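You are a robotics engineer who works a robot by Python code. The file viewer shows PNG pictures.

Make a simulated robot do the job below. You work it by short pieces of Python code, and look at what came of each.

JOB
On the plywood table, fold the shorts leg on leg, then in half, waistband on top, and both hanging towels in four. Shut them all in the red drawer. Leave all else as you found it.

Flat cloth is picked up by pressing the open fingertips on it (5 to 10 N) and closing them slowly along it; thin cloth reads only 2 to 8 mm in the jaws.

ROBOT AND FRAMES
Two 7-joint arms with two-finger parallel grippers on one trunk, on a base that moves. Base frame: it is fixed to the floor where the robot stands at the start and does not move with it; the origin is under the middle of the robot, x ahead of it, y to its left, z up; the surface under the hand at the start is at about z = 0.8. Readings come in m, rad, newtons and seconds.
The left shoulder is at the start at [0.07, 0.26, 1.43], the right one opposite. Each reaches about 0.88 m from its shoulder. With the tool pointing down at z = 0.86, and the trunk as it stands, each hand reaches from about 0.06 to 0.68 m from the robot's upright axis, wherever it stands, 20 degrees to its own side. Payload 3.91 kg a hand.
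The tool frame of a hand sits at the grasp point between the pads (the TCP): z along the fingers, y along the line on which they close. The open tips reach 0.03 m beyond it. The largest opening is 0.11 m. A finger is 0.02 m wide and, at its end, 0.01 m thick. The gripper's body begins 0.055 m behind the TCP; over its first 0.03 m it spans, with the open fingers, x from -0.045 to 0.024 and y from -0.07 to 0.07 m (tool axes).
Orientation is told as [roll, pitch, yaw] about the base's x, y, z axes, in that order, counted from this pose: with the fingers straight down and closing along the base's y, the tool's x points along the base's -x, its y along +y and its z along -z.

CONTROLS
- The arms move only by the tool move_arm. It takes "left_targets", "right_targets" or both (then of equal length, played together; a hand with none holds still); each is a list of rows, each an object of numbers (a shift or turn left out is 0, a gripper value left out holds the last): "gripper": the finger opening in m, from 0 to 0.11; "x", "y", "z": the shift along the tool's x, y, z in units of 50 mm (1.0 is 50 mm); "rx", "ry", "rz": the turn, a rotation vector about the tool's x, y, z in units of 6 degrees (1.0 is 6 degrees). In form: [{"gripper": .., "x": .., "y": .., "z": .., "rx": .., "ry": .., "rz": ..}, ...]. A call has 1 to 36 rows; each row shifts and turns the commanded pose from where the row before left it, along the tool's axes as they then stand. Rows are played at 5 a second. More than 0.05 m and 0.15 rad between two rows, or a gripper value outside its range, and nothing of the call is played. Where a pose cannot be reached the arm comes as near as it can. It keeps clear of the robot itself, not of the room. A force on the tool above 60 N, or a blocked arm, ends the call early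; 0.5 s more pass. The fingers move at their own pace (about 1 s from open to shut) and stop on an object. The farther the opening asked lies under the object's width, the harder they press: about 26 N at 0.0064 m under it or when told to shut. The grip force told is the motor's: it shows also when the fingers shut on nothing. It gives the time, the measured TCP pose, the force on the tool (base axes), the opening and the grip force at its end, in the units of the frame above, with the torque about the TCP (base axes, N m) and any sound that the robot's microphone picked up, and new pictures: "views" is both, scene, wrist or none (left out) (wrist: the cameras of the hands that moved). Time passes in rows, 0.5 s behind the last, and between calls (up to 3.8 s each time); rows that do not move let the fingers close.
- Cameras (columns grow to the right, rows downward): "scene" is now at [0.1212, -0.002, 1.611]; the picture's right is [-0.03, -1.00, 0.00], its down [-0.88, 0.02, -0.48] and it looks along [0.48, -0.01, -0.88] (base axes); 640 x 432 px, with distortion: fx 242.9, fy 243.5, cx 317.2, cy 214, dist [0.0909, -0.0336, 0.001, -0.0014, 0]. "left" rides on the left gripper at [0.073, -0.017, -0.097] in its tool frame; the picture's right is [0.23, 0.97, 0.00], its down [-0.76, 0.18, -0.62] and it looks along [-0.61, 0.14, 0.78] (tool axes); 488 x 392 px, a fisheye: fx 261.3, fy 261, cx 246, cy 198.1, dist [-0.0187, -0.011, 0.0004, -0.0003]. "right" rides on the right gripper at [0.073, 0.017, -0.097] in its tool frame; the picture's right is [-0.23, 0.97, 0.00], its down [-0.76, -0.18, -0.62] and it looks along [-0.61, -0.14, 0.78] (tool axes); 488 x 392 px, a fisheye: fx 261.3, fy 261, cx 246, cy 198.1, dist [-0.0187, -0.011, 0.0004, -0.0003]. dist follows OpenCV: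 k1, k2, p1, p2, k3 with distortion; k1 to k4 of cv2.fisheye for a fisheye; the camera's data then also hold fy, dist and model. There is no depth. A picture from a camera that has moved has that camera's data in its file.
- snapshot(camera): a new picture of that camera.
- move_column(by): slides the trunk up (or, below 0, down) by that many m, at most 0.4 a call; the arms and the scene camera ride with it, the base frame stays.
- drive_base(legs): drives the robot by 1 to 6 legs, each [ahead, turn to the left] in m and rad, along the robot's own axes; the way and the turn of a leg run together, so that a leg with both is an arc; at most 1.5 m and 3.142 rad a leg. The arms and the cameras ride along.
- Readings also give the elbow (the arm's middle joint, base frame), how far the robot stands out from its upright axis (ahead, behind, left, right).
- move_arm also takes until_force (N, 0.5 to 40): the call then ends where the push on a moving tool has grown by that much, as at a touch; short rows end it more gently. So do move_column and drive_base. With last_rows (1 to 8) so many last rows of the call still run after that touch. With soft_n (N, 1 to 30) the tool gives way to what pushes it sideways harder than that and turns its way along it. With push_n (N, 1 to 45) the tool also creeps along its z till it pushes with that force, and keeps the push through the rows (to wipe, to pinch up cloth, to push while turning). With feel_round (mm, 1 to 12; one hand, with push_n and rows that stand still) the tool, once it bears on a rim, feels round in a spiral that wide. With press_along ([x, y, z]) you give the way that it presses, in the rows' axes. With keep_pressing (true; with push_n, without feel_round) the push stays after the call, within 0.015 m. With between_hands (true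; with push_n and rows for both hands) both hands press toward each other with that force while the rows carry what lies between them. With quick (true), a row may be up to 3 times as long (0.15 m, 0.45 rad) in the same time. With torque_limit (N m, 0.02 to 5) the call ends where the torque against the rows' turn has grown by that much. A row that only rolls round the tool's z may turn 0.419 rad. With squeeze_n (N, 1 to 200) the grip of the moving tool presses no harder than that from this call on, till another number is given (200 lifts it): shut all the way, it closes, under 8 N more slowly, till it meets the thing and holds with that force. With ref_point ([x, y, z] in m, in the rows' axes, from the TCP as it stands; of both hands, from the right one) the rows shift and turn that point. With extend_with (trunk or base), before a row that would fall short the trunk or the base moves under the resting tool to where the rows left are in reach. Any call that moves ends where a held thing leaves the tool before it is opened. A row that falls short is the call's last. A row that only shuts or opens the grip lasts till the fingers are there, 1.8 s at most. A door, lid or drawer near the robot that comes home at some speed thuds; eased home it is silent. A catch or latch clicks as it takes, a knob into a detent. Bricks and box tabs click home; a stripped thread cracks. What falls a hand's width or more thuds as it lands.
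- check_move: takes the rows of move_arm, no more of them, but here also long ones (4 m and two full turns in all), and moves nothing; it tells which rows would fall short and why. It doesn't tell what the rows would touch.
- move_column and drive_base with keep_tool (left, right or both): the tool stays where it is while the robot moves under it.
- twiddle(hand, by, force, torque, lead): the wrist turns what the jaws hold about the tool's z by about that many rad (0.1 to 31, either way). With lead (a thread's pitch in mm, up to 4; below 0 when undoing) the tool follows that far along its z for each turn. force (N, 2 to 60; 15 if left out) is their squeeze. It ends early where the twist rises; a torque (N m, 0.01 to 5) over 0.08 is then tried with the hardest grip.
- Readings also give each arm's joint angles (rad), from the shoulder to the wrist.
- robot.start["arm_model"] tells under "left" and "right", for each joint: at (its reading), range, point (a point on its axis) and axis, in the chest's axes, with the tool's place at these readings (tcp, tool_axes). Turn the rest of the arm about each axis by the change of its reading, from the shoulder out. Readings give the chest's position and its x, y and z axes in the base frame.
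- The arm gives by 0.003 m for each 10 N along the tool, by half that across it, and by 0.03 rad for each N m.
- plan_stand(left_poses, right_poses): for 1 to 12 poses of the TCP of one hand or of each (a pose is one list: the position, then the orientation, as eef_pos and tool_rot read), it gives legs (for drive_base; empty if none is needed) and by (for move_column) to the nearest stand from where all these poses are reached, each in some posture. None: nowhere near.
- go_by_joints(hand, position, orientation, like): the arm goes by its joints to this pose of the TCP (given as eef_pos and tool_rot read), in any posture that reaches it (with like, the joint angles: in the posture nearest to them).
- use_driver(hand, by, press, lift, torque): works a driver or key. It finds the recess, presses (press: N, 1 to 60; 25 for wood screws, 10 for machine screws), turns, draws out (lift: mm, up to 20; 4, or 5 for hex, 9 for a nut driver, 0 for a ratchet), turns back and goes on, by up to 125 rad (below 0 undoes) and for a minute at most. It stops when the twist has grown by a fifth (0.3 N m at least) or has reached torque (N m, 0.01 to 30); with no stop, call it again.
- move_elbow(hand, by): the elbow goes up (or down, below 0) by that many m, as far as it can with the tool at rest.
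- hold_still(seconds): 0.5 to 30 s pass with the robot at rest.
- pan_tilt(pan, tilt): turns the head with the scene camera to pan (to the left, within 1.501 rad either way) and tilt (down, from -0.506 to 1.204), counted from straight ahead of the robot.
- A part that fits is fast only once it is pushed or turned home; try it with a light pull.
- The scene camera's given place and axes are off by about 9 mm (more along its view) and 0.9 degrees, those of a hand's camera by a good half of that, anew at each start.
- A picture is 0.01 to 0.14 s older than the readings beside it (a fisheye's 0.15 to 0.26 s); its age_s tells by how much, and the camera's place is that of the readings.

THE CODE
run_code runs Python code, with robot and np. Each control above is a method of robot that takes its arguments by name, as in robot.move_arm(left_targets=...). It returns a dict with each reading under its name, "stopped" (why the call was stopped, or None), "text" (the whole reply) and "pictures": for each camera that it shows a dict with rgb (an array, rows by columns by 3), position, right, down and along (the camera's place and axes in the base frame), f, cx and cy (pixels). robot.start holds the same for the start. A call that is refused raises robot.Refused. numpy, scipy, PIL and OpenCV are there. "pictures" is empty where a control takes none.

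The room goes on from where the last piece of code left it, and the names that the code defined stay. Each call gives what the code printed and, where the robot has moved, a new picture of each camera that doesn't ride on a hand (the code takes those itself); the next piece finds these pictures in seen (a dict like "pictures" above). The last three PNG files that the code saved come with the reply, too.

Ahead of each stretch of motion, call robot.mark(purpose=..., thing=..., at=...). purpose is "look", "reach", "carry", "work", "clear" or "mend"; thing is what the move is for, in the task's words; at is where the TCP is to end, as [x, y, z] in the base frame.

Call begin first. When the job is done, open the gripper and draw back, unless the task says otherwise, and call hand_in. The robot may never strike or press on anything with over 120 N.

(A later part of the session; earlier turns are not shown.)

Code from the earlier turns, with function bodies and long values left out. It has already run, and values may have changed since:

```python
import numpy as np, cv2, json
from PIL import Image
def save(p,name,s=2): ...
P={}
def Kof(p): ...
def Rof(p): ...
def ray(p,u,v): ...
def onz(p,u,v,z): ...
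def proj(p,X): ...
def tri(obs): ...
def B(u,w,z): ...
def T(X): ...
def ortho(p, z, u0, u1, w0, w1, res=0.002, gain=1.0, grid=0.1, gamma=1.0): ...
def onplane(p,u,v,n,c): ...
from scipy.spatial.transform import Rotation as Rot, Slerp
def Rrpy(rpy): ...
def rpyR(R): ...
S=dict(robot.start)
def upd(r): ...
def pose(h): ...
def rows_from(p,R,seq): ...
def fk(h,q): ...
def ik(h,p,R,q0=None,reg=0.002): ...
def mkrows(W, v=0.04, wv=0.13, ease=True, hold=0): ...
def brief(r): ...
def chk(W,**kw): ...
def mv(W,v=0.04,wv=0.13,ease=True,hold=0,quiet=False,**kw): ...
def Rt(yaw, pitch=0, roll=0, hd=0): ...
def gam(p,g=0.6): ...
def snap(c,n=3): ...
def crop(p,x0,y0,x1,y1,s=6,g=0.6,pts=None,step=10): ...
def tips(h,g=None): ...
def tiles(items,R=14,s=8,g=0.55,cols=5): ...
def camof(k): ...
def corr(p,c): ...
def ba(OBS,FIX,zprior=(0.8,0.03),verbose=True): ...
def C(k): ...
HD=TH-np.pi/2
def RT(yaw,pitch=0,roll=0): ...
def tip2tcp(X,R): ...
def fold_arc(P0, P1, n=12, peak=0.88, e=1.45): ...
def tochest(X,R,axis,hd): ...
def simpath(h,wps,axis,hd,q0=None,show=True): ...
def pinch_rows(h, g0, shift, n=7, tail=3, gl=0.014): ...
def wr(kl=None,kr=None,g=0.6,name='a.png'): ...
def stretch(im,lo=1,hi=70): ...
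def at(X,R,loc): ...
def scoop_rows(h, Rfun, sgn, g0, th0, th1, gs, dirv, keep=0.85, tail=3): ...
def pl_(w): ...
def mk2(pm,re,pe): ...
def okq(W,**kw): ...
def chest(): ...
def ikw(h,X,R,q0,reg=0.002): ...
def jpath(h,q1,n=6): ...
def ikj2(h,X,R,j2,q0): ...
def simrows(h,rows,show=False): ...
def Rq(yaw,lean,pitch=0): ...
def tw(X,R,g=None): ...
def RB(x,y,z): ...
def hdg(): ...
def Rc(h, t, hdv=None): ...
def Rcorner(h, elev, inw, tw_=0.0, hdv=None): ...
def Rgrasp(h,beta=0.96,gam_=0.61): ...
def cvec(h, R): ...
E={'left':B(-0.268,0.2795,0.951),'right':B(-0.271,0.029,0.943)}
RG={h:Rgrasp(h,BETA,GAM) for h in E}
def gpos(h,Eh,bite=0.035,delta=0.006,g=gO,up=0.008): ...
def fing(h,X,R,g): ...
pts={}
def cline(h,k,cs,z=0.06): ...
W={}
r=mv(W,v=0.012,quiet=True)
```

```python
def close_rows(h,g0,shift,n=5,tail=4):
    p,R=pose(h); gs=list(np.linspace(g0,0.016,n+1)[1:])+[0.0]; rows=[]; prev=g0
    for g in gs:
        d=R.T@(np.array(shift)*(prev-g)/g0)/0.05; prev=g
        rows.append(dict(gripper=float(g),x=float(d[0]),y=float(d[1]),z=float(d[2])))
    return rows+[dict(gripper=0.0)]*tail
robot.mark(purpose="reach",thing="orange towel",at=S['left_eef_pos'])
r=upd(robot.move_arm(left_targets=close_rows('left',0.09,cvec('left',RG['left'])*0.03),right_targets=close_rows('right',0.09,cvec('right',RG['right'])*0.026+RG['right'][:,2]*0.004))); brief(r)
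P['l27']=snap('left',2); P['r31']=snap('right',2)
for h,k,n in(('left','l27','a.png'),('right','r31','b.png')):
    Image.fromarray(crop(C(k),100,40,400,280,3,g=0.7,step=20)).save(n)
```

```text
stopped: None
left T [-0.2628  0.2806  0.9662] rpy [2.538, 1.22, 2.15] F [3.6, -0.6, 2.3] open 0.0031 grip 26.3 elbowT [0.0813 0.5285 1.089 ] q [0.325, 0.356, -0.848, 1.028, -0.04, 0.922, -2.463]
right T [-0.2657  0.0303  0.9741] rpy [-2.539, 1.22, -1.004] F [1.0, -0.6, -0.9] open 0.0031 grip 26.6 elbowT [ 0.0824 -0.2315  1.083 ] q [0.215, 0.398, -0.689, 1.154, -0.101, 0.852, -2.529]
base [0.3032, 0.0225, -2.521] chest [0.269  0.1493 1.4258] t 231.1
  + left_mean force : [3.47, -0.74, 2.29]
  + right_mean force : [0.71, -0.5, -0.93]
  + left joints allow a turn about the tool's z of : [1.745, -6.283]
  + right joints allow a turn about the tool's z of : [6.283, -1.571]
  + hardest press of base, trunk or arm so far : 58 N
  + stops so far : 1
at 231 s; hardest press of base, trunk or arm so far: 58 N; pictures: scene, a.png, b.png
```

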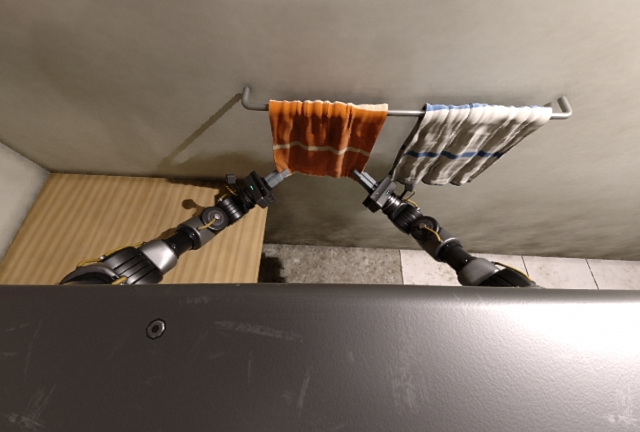

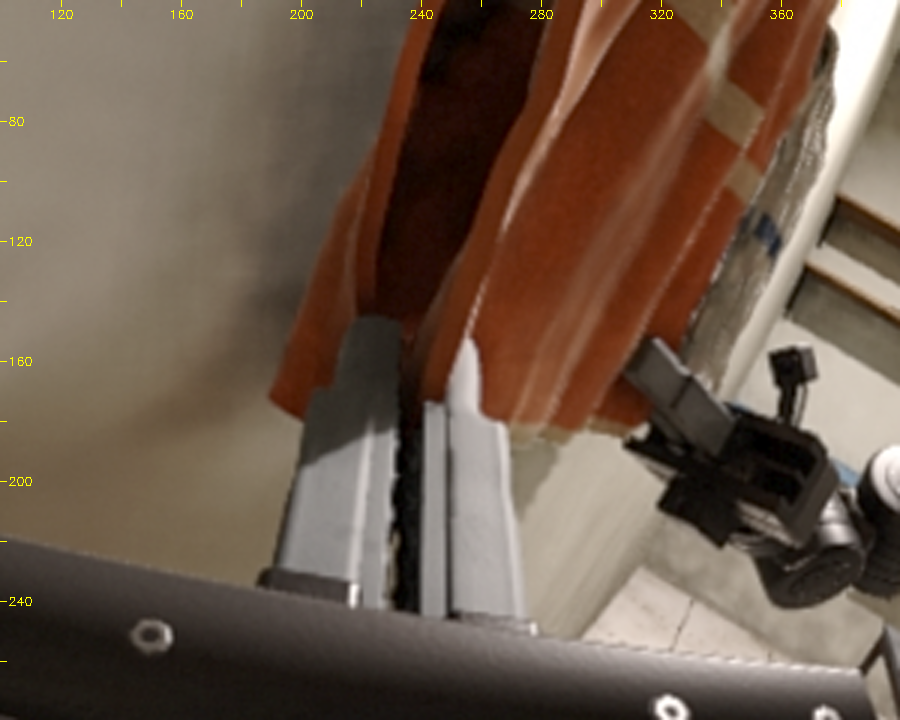

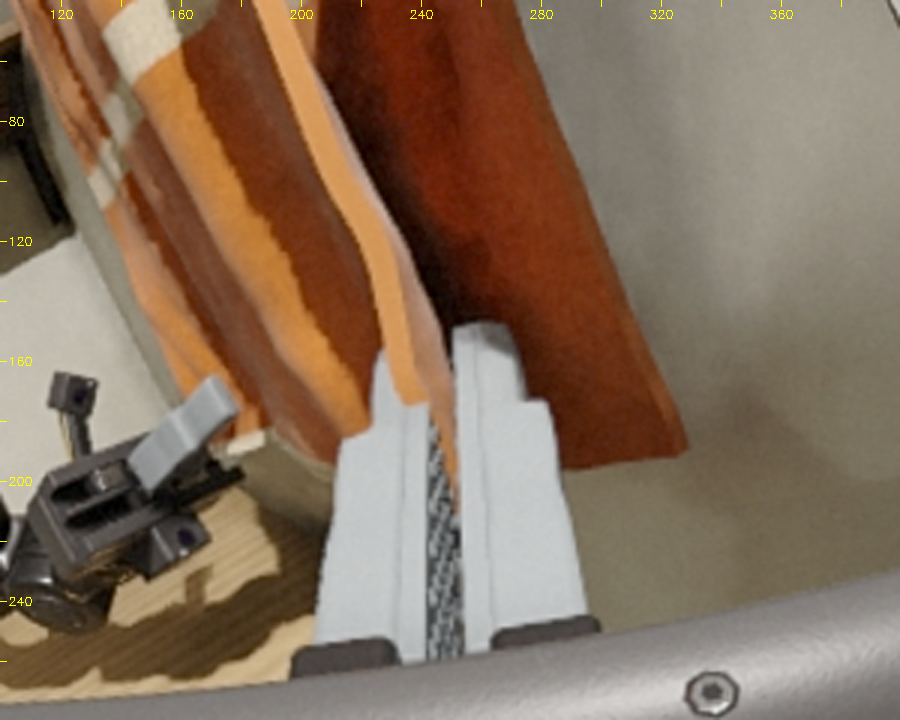

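```python
def Rdir(h,elev,inw,hdv=None): return Rcorner(h,elev,inw,0.0,hdv)
def mix(Ra,Rb,f): return Slerp([0,1],Rot.from_matrix([Ra,Rb]))(f).as_matrix()
def tipof(h): p,R=pose(h); return p+0.03*R[:,2]
for h in E: print(h,T(tipof(h)), T(RG[h][:,0]),T(RG[h][:,1]),T(RG[h][:,2]))
Rend={h:Rdir(h,-0.95,0.65) for h in E}
for h in E: print(h,T(Rend[h][:,0]),T(Rend[h][:,1]),T(Rend[h][:,2]),Rot.from_matrix(RG[h].T@Rend[h]).as_rotvec())
WC=0.153
def pair(u,z,half,f,wc=WC): return {h:tw(B(u,wc+(half if h=='left' else -half),z),mix(RG[h],Rend[h],f),0.0) for h in E}
def seqW(ps): return {h:[p[h] for p in ps] for h in ps[0]}
W=seqW([pair(-0.22,0.985,0.104,0.1),pair(-0.12,1.0,0.11,0.35)])
W2=seqW([pair(-0.22,0.985,0.104,0.1),pair(-0.12,1.0,0.11,0.35),pair(0.0,0.98,0.11,0.7),pair(0.11,0.955,0.11,1.0)])
rows=mkrows(W2,v=0.03)
for h in E: qs,els=simrows(h,rows[h+'_targets']); print(qs[-1].round(2))
if chk(W2,v=0.03):
    robot.mark(purpose="carry",thing="orange towel",at=B(0.5,0.8,0.95).tolist())
    r=mv(W,v=0.03)
    P['s32']=snap('scene',3); Image.fromarray(crop(P['s32'],200,80,460,280,4,g=0.7)).save('a.png'); wr('l28','r32',g=0.7,name='b.png')
```

```text
left [-0.2799  0.2575  0.9747] [0.     0.342  0.9397] [ 0.8196 -0.5383  0.1959] [-0.5729 -0.7702  0.2803]
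right [-0.2829  0.0534  0.9826] [-0.     -0.342   0.9397] [-0.8196 -0.5383 -0.1959] [-0.5729  0.7702  0.2803]
left [-0.352   0.7961 -0.4923] [-0.8134  0.      0.5817] [-0.4631 -0.6052 -0.6475] [ 1.1149 -0.3662 -1.8728]
right [-0.352  -0.7961 -0.4923] [ 0.8134 -0.     -0.5817] [-0.4631  0.6052 -0.6475] [-1.1149 -0.3662  1.8728]
left sim: minJ2 0.38 J5 -0.04 0.1 J6 -0.54 0.85 err 0.0 elbow u 0.1 0.4 zmin 1.08
[-0.69  0.71 -0.71  2.35  0.02 -0.54 -0.91]
right sim: minJ2 0.41 J5 -0.1 0.04 J6 -0.49 0.8 err 0.0 elbow u 0.1 0.41 zmin 1.08
[-0.86  0.58 -0.54  2.35 -0.02 -0.49 -0.99]
19 rows: every row is in reach
stopped: None
left T [-0.096   0.2804  1.0012] rpy [1.534, 0.663, 1.45] F [0.2, 2.3, 3.5] open 0.0031 grip 26.2 elbowT [0.2959 0.5725 1.093 ] q [-0.302, 0.494, -0.595, 1.918, 0.003, 0.159, -2.025]
right T [-0.0957  0.0255  1.0022] rpy [-1.531, 0.665, -0.293] F [2.8, -4.7, -0.9] open 0.0031 grip 25.8 elbowT [ 0.2967 -0.264   1.099 ] q [-0.421, 0.449, -0.461, 1.955, -0.026, 0.171, -2.066]
base [0.3032, 0.0225, -2.521] chest [0.269  0.1495 1.4267] t 233.5
  + left joints allow a turn about the tool's z of : [1.047, -5.236]
  + right joints allow a turn about the tool's z of : [5.236, -1.047]
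  + hardest press of base, trunk or arm so far : 58 N
  + stops so far : 1
at 235 s; hardest press of base, trunk or arm so far: 58 N; pictures: scene, a.png, b.png
```

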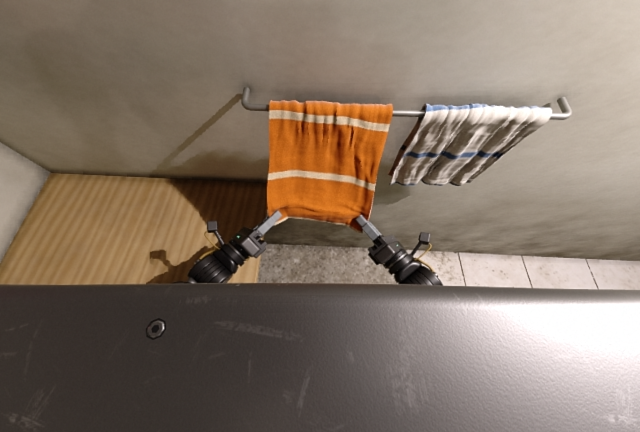

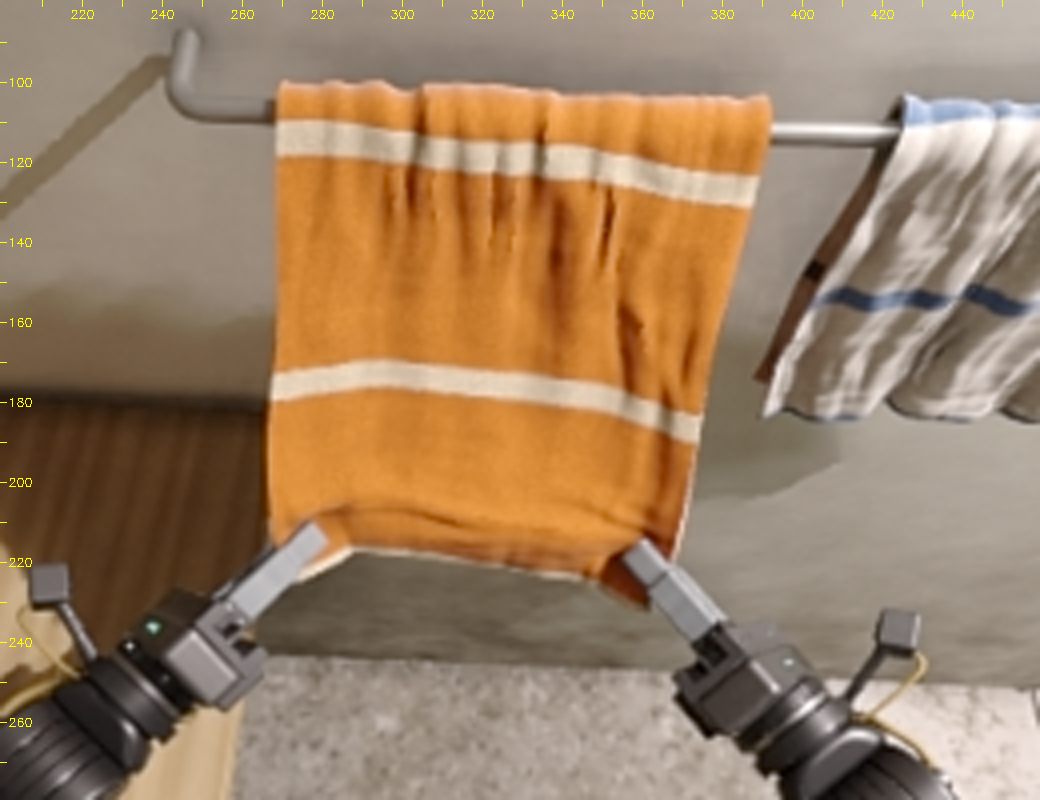

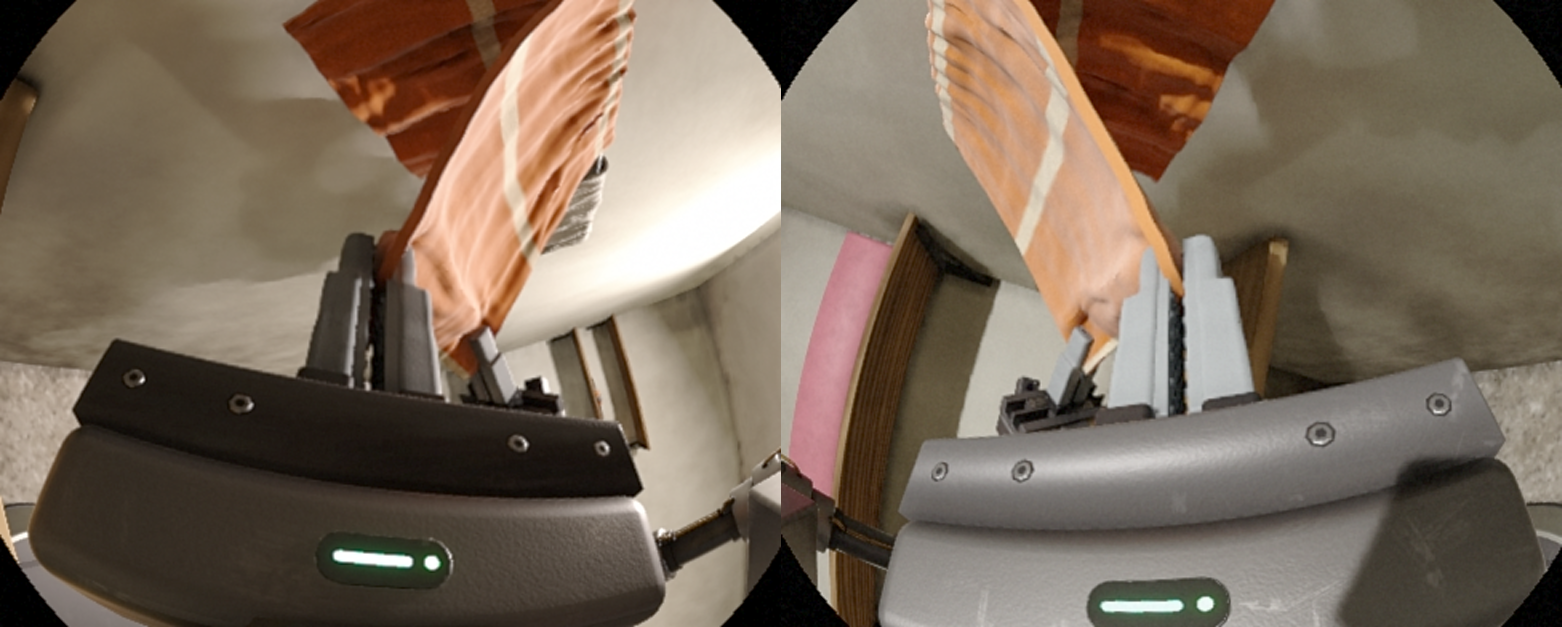

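```python
Rend={h:Rdir(h,-0.95,0.72) for h in E}
W2=seqW([pair(-0.06,0.995,0.105,0.52),pair(0.02,0.975,0.103,0.75),pair(0.115,0.95,0.102,1.0)])
rows=mkrows(W2,v=0.025)
for h in E: qs,els=simrows(h,rows[h+'_targets']); print(qs[-1].round(2))
if chk(W2,v=0.025):
    r=mv(W2,v=0.025)
    P['s33']=snap('scene',1); wr('l29','r33',g=0.7,name='b.png')
```

```text
left sim: minJ2 0.5 J5 -0.1 0.01 J6 -0.45 0.12 err 0.0 elbow u 0.3 0.4 zmin 1.1
[-0.69  0.69 -0.66  2.3  -0.1  -0.45 -0.85]
right sim: minJ2 0.45 J5 -0.11 -0.02 J6 -0.41 0.13 err 0.0 elbow u 0.31 0.4 zmin 1.1
[-0.84  0.59 -0.52  2.3  -0.11 -0.41 -0.93]
13 rows: every row is in reach
stopped: None
left T [0.1275 0.2744 0.9683] rpy [0.758, -0.564, 1.684] F [-0.9, -0.8, 2.2] open 0.0031 grip 26.0 elbowT [0.3989 0.6287 1.178 ] q [-0.7, 0.686, -0.648, 2.306, -0.103, -0.461, -0.857]
right T [0.1275 0.0308 0.9672] rpy [-0.763, -0.564, -0.527] F [0.4, -0.8, -1.3] open 0.0031 grip 26.4 elbowT [ 0.4026 -0.3133  1.192 ] q [-0.846, 0.585, -0.518, 2.297, -0.113, -0.408, -0.932]
base [0.3032, 0.0225, -2.521] chest [0.2692 0.1492 1.4267] t 238.4
  + left joints allow a turn about the tool's z of : [2.094, -3.84]
  + right joints allow a turn about the tool's z of : [3.84, -1.92]
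  + hardest press of base, trunk or arm so far : 58 N
  + stops so far : 1
at 239 s; hardest press of base, trunk or arm so far: 58 N; pictures: scene, b.png
```

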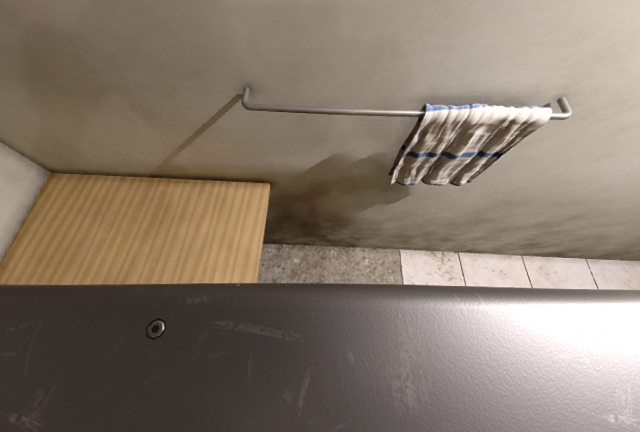

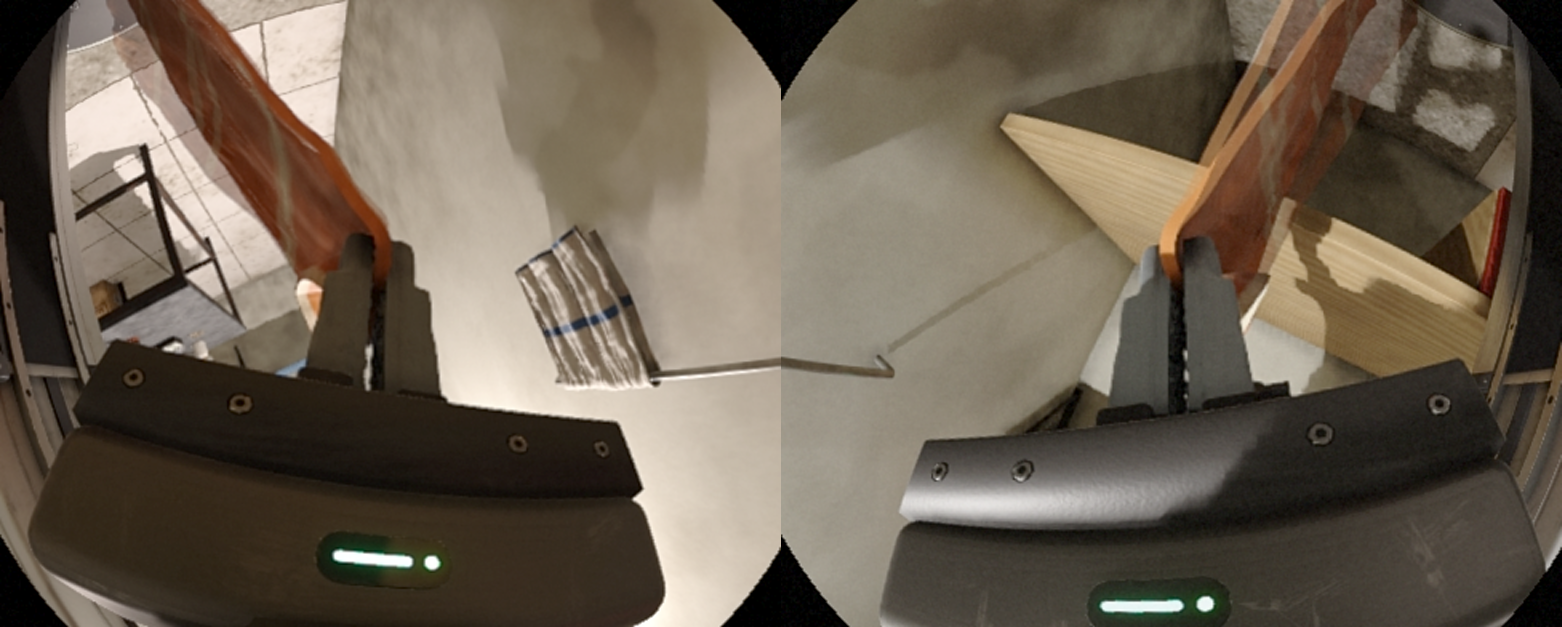

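```python
print(S['stands out'])
r=upd(robot.drive_base(legs=[[-0.055,1.515]])); brief(r); print(hdg()-HD,S['stands out'])
wr('l30','r34',g=0.7,name='b.png')
```

```text
[0.28, 0.28, 0.56, 0.54]
stopped: stopped in leg 1: the robot was blocked (the scanner: something stands in the base's way); the commanded pose is now the measured one
left T [0.34   0.3137 0.9678] rpy [0.757, -0.562, 2.745] F [0.6, -1.0, 2.2] open 0.0031 grip 25.6 elbowT [0.7819 0.2502 1.177 ] q [-0.703, 0.681, -0.648, 2.304, -0.096, -0.463, -0.862]
right T [0.128  0.194  0.9673] rpy [-0.764, -0.565, 0.527] F [0.8, 0.1, -0.9] open 0.0031 grip 26.1 elbowT [-0.0355 -0.2152  1.192 ] q [-0.846, 0.583, -0.517, 2.295, -0.113, -0.407, -0.932]
base [0.3252, 0.0563, -1.464] chest [0.301  0.1287 1.4267] t 250.7
  + hardest press of base, trunk or arm so far : 58 N
  + stops so far : 2
  + stopped in leg 1 : the robot was blocked (the scanner: something stands in the base's way); the commanded pose is now the measured one
-0.4690560800648832 [0.28, 0.28, 0.56, 0.54]
at 251 s; hardest press of base, trunk or arm so far: 58 N; pictures: scene, b.png
```

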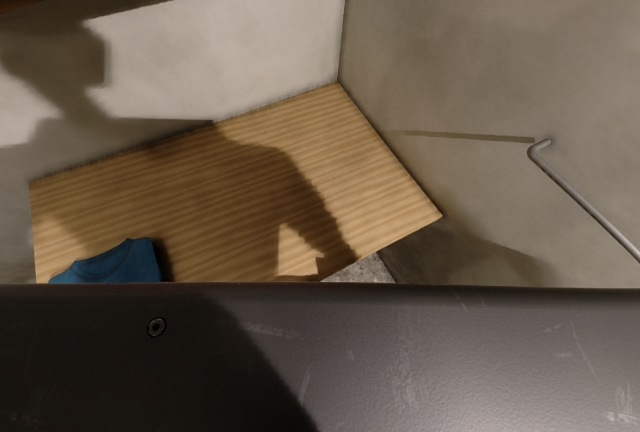

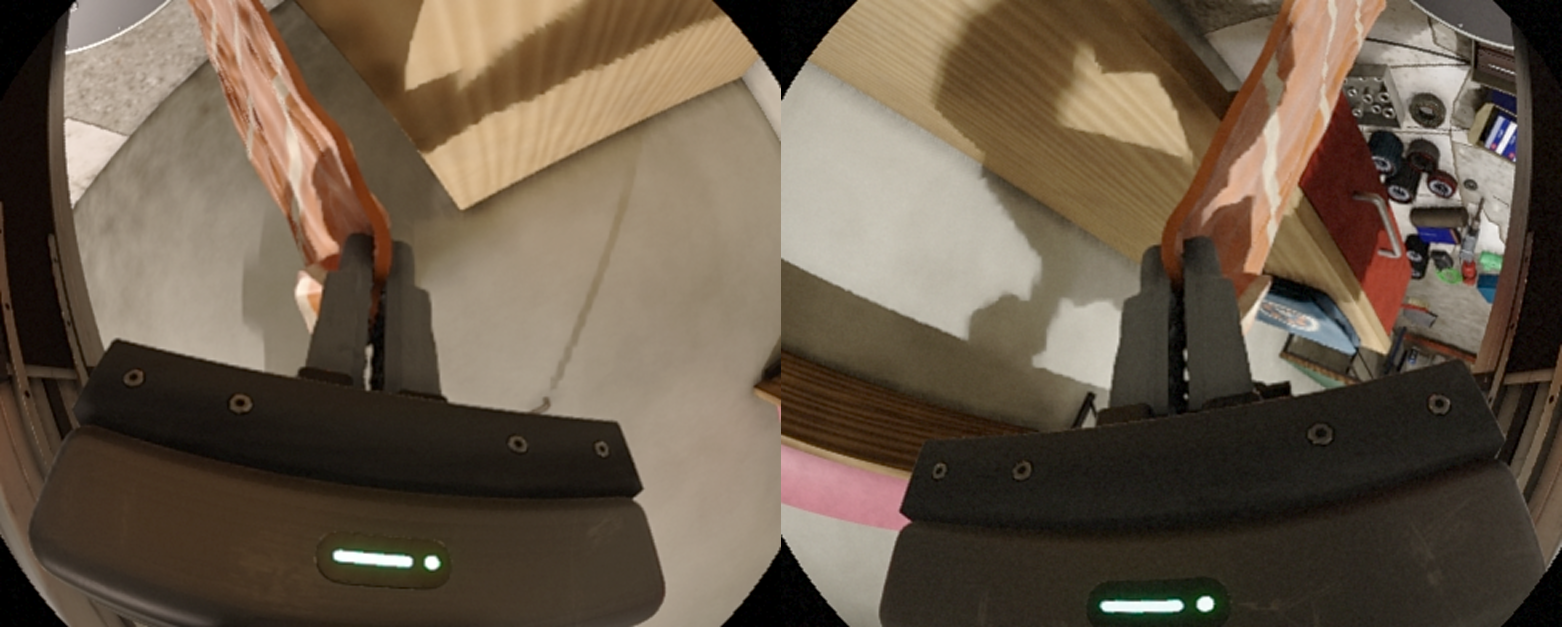

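```python
P['r34']=snap('right',3)
im=ortho(C('r34'),0.0,0.3,1.0,-0.15,0.55,0.001,gamma=0.7,grid=0.05); Image.fromarray(im).save('a.png')
pr,Rr_=pose('right'); q=np.array(S['right_joint angles']); c,Hc=chest()
for j2 in (0.5,0.4,0.3,0.2,0.1):
    q,e,el=ikj2('right',pr,Rr_,j2,q); print(q.round(2),round(e,4),fk('right',q)[2][3].round(3))
```

```text
[-0.89  0.5  -0.39  2.3  -0.25 -0.41 -0.93] 0.0 [-0.175 -0.431 -0.234]
[-0.93  0.4  -0.26  2.3  -0.41 -0.41 -0.94] 0.0 [-0.194 -0.4   -0.234]
[-0.95  0.3  -0.14  2.3  -0.56 -0.41 -0.94] 0.0 [-0.208 -0.368 -0.235]
[-0.96  0.2  -0.03  2.29 -0.7  -0.41 -0.94] 0.0 [-0.217 -0.334 -0.238]
[-0.96  0.1   0.08  2.29 -0.85 -0.41 -0.94] 0.0 [-0.22  -0.3   -0.242]
at 251 s; hardest press of base, trunk or arm so far: 58 N; pictures: a.png
```

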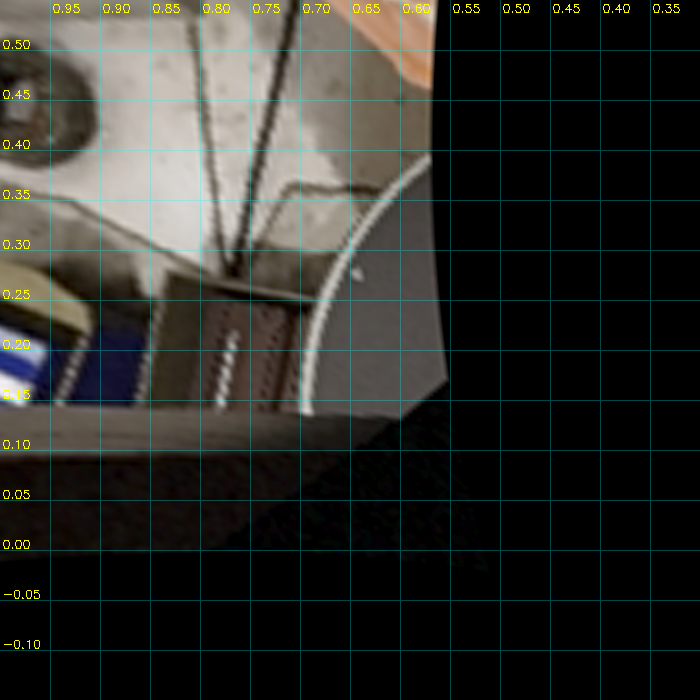

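```python
HT=HD-0.0154   # square to the table
def tpair(uc,w,hh,elev,inw,half=0.102,g=0.0):
    return {h:tw(B(uc+(half if h=='left' else -half)+0.0154*(w-0.6),w+(-1 if h=='left' else 1)*0.0154*half,0.8+hh),Rdir(h,elev,inw,HT),g) for h in('left','right')}
def laypath(uc,wend):
    a=[tpair(uc-0.04,0.36,0.13,-0.95,0.72),tpair(uc,0.48,0.09,-1.0,0.72),tpair(uc,0.66,0.10,-1.05,0.72),tpair(uc,wend,0.16,-0.95,0.72)]
    return a
def foldpath(uc,wend,wh):
    wf=wh+0.255
    return [tpair(uc,wf+0.07,0.195,-0.85,0.72),tpair(uc,wf-0.03,0.195,-0.8,0.72),tpair(uc,wf-0.13,0.12,-0.8,0.72),tpair(uc,wh+0.025,0.03,-0.8,0.72)]
def simW(W,axis,hd,q0s,step=0.04):
    H=Rot.from_euler('z',hd).as_matrix()
    for h in W:
        q=np.array(q0s[h],float); p,R,_=fk(h,q); prev=(H@p+axis,H@R); out=[]
        for X,Rw,*_ in W[h]:
            n=int(max(1,np.ceil(np.linalg.norm(X-prev[0])/step)))
            for f in np.linspace(0,1,n+1)[1:]:
                a,A=tochest(prev[0]+(X-prev[0])*f,mix(prev[1],Rw,f),axis,hd); q,e=ik(h,a,A,q)
            prev=(X,Rw); print(h,T(X).round(2),round(e,4),q.round(2),'elb',T(H@fk(h,q)[2][3]+axis).round(2))
q15,e,el=ikj2('right',pr,Rr_,0.15,np.array([-0.96,0.15,0.03,2.29,-0.78,-0.41,-0.94]))
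simW(seqW(laypath(0.37,0.84)+foldpath(0.37,0.84,0.44)),B(0.265,0.175,1.426),HT,{'left':S['left_joint angles'],'right':q15})
```

```text
left [0.45 0.35 0.95] 0.0 [-0.7   0.84 -0.56  2.22 -0.1  -0.27 -0.7 ] elb [0.8  0.1  1.21]
left [0.49 0.47 0.91] 0.0 [-0.32  0.87 -0.55  1.98 -0.38 -0.18 -0.39] elb [0.8  0.2  1.17]
left [0.49 0.65 0.92] 0.0 [ 0.23  0.74 -0.6   1.61 -0.75 -0.12 -0.19] elb [0.76 0.34 1.15]
left [0.5  0.83 0.98] 0.0 [ 0.7   0.56 -0.7   1.07 -0.88  0.03 -0.33] elb [0.7  0.48 1.19]
left [0.49 0.75 1.01] 0.0 [ 0.44  0.72 -0.58  1.58 -0.78 -0.11 -0.2 ] elb [0.76 0.4  1.17]
left [0.49 0.65 1.01] 0.0 [ 0.13  0.85 -0.51  1.92 -0.6  -0.2  -0.21] elb [0.8  0.31 1.17]
left [0.49 0.55 0.94] 0.0 [-0.19  0.83 -0.52  1.92 -0.36 -0.13 -0.47] elb [0.79 0.23 1.16]
left [0.49 0.45 0.85] 0.0 [-0.39  0.74 -0.59  1.72 -0.19  0.07 -0.74] elb [0.77 0.16 1.15]
right [0.2  0.35 0.95] 0.0 [-0.8   0.02 -0.1   2.2  -0.78 -0.59 -1.03] elb [ 0.   -0.01  1.14]
right [0.25 0.47 0.91] 0.0 [-0.43 -0.07 -0.15  1.93 -0.8  -0.74 -0.93] elb [0.04 0.11 1.07]
right [0.25 0.65 0.92] 0.0 [ 0.09 -0.08 -0.09  1.53 -0.96 -0.8  -0.71] elb [0.04 0.31 1.05]
right [0.25 0.83 0.98] 0.0 [ 0.56 -0.09 -0.09  1.   -0.84 -0.68 -0.85] elb [0.04 0.47 1.12]
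right [0.25 0.75 1.01] 0.0 [ 0.31 -0.09 -0.09  1.5  -0.95 -0.81 -0.73] elb [0.04 0.39 1.08]
right [0.25 0.65 1.01] 0.0 [ 0.03 -0.09 -0.12  1.85 -0.96 -0.84 -0.72] elb [0.04 0.28 1.05]
right [0.25 0.55 0.94] 0.0 [-0.28 -0.09 -0.14  1.87 -0.74 -0.67 -1.06] elb [0.04 0.17 1.06]
right [0.25 0.45 0.85] 0.0 [-0.49 -0.08 -0.15  1.67 -0.6  -0.37 -1.36] elb [0.04 0.09 1.08]
at 251 s; hardest press of base, trunk or arm so far: 58 N; pictures: none, as the robot has not moved
```

```python
q25,e,el=ikj2('right',pr,Rr_,0.25,np.array([-0.96,0.25,-0.08,2.29,-0.63,-0.41,-0.94])); jpath('right',q25,3)
r=upd(robot.go_by_joints(hand='right',position=pr.tolist(),orientation=rpyR(Rr_).tolist(),like=q25.tolist())); print(r['stopped'],S['right_joint angles'],S['stands out'],S['right_opening'])
r=upd(robot.drive_base(legs=[[0.055,0],[0,0.45]])); brief(r); print(hdg()-HT,S['stands out'])
wr('l31','r35',g=0.7,name='b.png')
```

```text
[0.128 0.194 0.967] z [ 0.35  0.71 -0.61] elb [-0.04 -0.22  1.19]
[0.13  0.203 0.97 ] z [ 0.36  0.72 -0.59] elb [ 0.02 -0.22  1.19]
[0.128 0.194 0.967] z [ 0.35  0.71 -0.61] elb [ 0.08 -0.22  1.19]
None [-0.96, 0.264, -0.096, 2.293, -0.607, -0.4, -0.939] [0.28, 0.29, 0.56, 0.42] 0.0031
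stopped: None
left T [0.3933 0.3252 0.968 ] rpy [0.757, -0.562, -3.079] F [1.0, -0.8, 2.1] open 0.0031 grip 25.7 elbowT [0.7609 0.0732 1.177 ] q [-0.705, 0.681, -0.648, 2.306, -0.096, -0.463, -0.864]
right T [0.1503 0.3129 0.9673] rpy [-0.763, -0.564, 0.988] F [0.2, 0.9, -1.1] open 0.0031 grip 25.3 elbowT [-0.0787 -0.0368  1.19  ] q [-0.955, 0.267, -0.101, 2.299, -0.609, -0.414, -0.935]
base [0.3314, 0.0027, -1.006] chest [0.2764 0.1769 1.4262] t 254.9
  + hardest press of base, trunk or arm so far : 58 N
  + stops so far : 2
0.006086197538613947 [0.28, 0.29, 0.56, 0.42]
at 256 s; hardest press of base, trunk or arm so far: 58 N; pictures: scene, b.png
```

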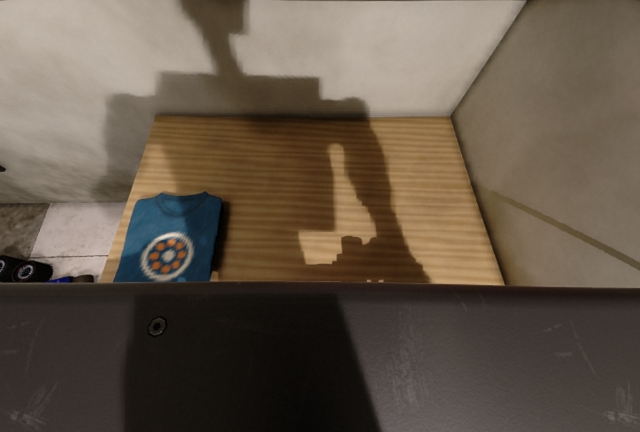

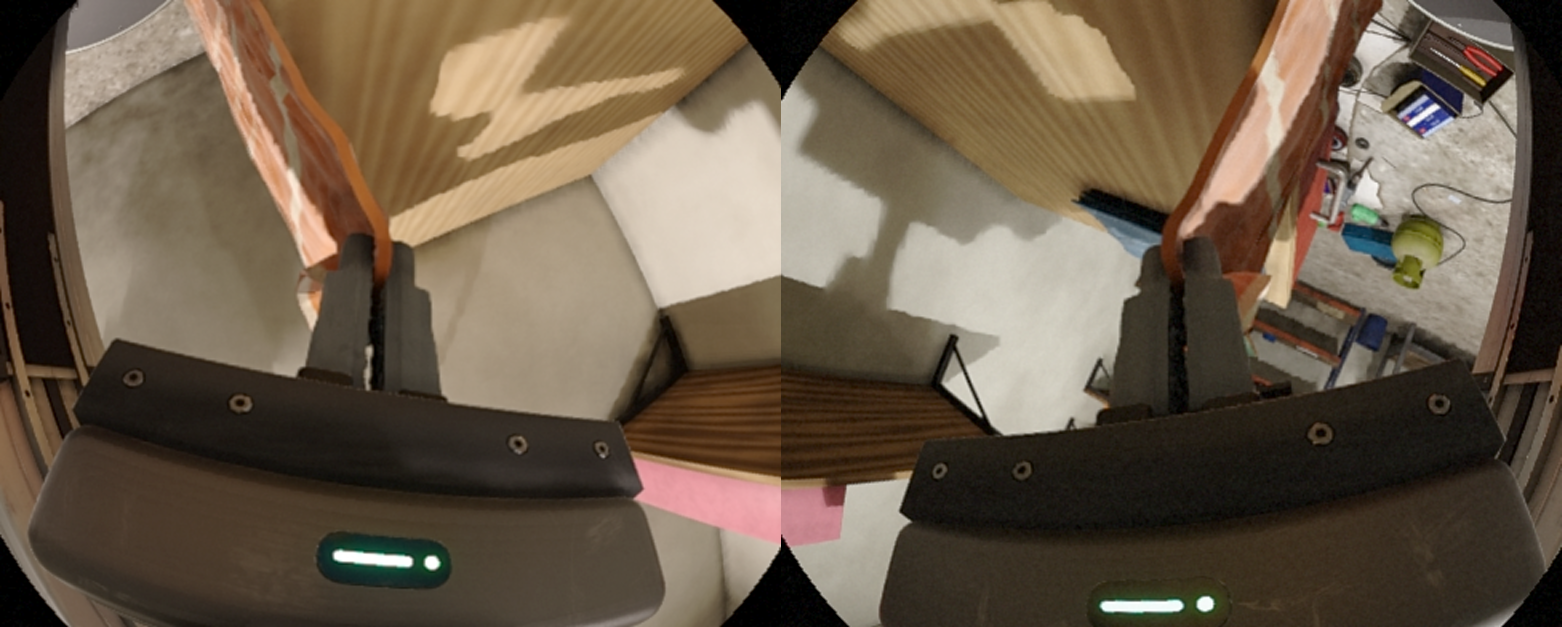

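```python
import inspect
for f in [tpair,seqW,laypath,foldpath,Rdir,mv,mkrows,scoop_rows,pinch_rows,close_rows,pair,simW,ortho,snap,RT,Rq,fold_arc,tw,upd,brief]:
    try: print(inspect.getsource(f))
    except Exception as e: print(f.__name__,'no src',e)
print(S['text'][:1500] if 'text' in S else S.keys())
save(seen['scene']['rgb'] if 'scene' in seen else P['s33']['rgb'],'now.png')
```

```text
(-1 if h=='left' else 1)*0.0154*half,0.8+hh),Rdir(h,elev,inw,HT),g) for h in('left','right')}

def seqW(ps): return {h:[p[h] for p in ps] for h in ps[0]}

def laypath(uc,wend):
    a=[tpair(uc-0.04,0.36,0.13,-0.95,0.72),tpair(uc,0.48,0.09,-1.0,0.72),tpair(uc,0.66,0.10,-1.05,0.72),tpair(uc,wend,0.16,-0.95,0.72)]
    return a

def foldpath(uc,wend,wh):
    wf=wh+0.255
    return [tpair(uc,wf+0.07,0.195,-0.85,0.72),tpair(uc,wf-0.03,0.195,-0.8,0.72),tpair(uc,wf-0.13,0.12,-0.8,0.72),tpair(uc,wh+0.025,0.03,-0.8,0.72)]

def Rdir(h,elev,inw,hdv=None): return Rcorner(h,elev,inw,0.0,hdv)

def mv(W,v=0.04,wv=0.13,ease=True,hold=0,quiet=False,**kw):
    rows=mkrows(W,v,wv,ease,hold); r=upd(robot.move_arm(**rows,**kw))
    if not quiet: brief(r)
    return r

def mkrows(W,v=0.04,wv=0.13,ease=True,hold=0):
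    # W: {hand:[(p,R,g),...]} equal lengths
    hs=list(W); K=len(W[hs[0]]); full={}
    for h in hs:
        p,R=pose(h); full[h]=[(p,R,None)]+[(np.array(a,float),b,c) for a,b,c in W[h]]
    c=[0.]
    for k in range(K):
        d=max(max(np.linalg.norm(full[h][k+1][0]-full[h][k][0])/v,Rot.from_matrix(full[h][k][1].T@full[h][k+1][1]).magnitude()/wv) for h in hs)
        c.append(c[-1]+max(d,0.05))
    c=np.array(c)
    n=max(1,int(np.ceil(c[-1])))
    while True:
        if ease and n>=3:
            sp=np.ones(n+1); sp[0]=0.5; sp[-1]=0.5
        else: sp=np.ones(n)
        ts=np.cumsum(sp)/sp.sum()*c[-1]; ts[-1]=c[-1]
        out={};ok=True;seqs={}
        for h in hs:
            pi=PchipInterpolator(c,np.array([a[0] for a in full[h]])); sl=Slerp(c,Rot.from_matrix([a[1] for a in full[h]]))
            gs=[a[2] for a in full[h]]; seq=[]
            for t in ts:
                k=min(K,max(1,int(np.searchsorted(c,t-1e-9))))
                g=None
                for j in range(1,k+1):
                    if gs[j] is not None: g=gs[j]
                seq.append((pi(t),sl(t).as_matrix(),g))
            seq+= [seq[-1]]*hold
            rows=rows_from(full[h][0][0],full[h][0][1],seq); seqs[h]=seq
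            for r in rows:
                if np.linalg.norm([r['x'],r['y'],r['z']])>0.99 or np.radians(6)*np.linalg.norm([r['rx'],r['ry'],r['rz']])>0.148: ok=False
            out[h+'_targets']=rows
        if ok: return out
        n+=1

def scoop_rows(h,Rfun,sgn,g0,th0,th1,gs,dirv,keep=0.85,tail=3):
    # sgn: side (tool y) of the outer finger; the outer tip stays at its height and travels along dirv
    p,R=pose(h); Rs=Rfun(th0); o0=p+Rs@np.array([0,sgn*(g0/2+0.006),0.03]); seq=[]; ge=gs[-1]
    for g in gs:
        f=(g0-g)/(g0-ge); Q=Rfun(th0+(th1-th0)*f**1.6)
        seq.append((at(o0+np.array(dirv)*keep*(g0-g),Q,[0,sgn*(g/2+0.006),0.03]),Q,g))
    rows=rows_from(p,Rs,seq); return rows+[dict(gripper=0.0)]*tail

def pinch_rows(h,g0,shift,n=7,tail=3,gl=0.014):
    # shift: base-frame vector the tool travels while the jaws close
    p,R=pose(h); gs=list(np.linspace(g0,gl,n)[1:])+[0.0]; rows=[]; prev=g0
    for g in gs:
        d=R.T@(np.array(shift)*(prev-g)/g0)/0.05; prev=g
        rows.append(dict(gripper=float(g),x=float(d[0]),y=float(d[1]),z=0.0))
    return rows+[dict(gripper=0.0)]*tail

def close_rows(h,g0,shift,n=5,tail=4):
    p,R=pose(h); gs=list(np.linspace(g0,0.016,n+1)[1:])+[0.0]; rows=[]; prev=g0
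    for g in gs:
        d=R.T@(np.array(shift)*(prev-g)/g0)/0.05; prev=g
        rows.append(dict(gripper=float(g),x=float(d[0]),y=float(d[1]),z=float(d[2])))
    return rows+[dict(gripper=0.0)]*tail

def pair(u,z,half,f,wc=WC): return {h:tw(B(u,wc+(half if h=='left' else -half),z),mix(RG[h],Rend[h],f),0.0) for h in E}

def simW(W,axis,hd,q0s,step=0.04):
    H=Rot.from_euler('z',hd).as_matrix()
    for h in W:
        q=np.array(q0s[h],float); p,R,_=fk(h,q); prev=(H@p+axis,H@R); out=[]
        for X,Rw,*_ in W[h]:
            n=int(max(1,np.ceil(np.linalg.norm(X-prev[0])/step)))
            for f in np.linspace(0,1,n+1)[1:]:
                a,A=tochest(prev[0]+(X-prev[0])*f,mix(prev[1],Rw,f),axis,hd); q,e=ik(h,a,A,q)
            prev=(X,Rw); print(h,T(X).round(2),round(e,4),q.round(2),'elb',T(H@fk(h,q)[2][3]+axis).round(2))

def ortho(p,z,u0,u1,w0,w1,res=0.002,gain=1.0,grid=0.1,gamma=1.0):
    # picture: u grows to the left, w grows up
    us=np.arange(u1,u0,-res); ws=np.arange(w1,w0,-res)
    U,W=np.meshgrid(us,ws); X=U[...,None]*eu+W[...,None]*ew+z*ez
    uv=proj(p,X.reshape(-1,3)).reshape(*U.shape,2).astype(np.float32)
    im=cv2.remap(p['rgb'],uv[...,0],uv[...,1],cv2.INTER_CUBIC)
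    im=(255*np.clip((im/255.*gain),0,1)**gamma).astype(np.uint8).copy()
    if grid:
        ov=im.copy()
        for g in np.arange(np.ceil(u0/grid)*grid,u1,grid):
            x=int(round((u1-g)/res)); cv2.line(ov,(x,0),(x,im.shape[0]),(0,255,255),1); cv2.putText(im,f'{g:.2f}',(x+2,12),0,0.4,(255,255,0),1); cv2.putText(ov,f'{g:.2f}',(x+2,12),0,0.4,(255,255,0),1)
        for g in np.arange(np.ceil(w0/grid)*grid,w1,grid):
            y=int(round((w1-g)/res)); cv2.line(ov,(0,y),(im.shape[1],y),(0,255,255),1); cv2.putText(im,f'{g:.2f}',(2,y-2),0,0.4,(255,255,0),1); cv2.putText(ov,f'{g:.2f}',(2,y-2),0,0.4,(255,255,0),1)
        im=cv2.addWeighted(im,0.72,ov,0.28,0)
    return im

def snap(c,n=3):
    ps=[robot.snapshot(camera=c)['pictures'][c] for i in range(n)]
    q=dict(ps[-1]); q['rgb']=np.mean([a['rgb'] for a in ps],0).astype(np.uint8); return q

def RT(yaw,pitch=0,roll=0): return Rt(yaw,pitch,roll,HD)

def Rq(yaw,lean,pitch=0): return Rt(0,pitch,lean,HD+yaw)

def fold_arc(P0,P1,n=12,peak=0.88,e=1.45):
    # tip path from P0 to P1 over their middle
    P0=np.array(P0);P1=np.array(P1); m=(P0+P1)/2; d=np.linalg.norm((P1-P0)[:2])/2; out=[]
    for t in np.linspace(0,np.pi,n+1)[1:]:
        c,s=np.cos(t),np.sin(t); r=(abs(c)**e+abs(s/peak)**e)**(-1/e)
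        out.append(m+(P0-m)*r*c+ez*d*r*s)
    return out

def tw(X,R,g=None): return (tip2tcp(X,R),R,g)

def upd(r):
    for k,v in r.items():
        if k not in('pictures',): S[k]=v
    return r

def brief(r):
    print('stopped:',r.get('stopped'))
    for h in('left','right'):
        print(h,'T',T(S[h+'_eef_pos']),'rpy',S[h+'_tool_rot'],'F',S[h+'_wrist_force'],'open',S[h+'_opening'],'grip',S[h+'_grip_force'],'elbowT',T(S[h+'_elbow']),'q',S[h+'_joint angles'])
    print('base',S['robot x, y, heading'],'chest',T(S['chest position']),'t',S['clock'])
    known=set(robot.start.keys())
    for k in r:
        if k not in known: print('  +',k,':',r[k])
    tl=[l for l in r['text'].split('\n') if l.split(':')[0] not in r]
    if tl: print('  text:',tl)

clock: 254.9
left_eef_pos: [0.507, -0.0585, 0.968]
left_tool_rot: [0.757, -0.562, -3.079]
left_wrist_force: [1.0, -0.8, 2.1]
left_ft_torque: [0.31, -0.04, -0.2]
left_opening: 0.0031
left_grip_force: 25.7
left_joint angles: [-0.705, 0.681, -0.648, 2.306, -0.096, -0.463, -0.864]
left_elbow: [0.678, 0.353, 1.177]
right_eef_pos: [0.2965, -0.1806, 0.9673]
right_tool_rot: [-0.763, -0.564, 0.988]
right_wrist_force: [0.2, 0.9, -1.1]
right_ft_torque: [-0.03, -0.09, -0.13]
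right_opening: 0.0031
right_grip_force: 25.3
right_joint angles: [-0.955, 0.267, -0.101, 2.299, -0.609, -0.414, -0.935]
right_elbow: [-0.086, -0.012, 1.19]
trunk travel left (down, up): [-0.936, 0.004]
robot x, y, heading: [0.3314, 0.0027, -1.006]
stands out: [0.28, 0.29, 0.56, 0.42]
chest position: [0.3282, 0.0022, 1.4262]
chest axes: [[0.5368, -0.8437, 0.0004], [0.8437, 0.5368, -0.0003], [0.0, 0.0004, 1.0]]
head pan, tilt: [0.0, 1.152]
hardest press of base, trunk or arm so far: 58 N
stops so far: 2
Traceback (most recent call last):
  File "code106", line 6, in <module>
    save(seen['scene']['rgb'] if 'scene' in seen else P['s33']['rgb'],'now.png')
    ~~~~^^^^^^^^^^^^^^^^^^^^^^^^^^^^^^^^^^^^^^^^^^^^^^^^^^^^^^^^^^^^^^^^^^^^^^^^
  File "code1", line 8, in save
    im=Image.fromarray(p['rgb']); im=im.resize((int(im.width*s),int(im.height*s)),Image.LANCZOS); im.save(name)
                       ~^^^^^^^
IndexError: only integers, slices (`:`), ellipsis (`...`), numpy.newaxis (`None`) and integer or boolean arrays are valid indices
at 256 s; hardest press of base, trunk or arm so far: 58 N; pictures: none, as the robot has not moved
```

```python
P['s34']=snap('scene'); save(P['s34'],'now.png')
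P['l34']=snap('left'); P['r36']=snap('right')
wr('l34','r36')
```

```text
at 258 s; hardest press of base, trunk or arm so far: 58 N; pictures: now.png, a.png
```

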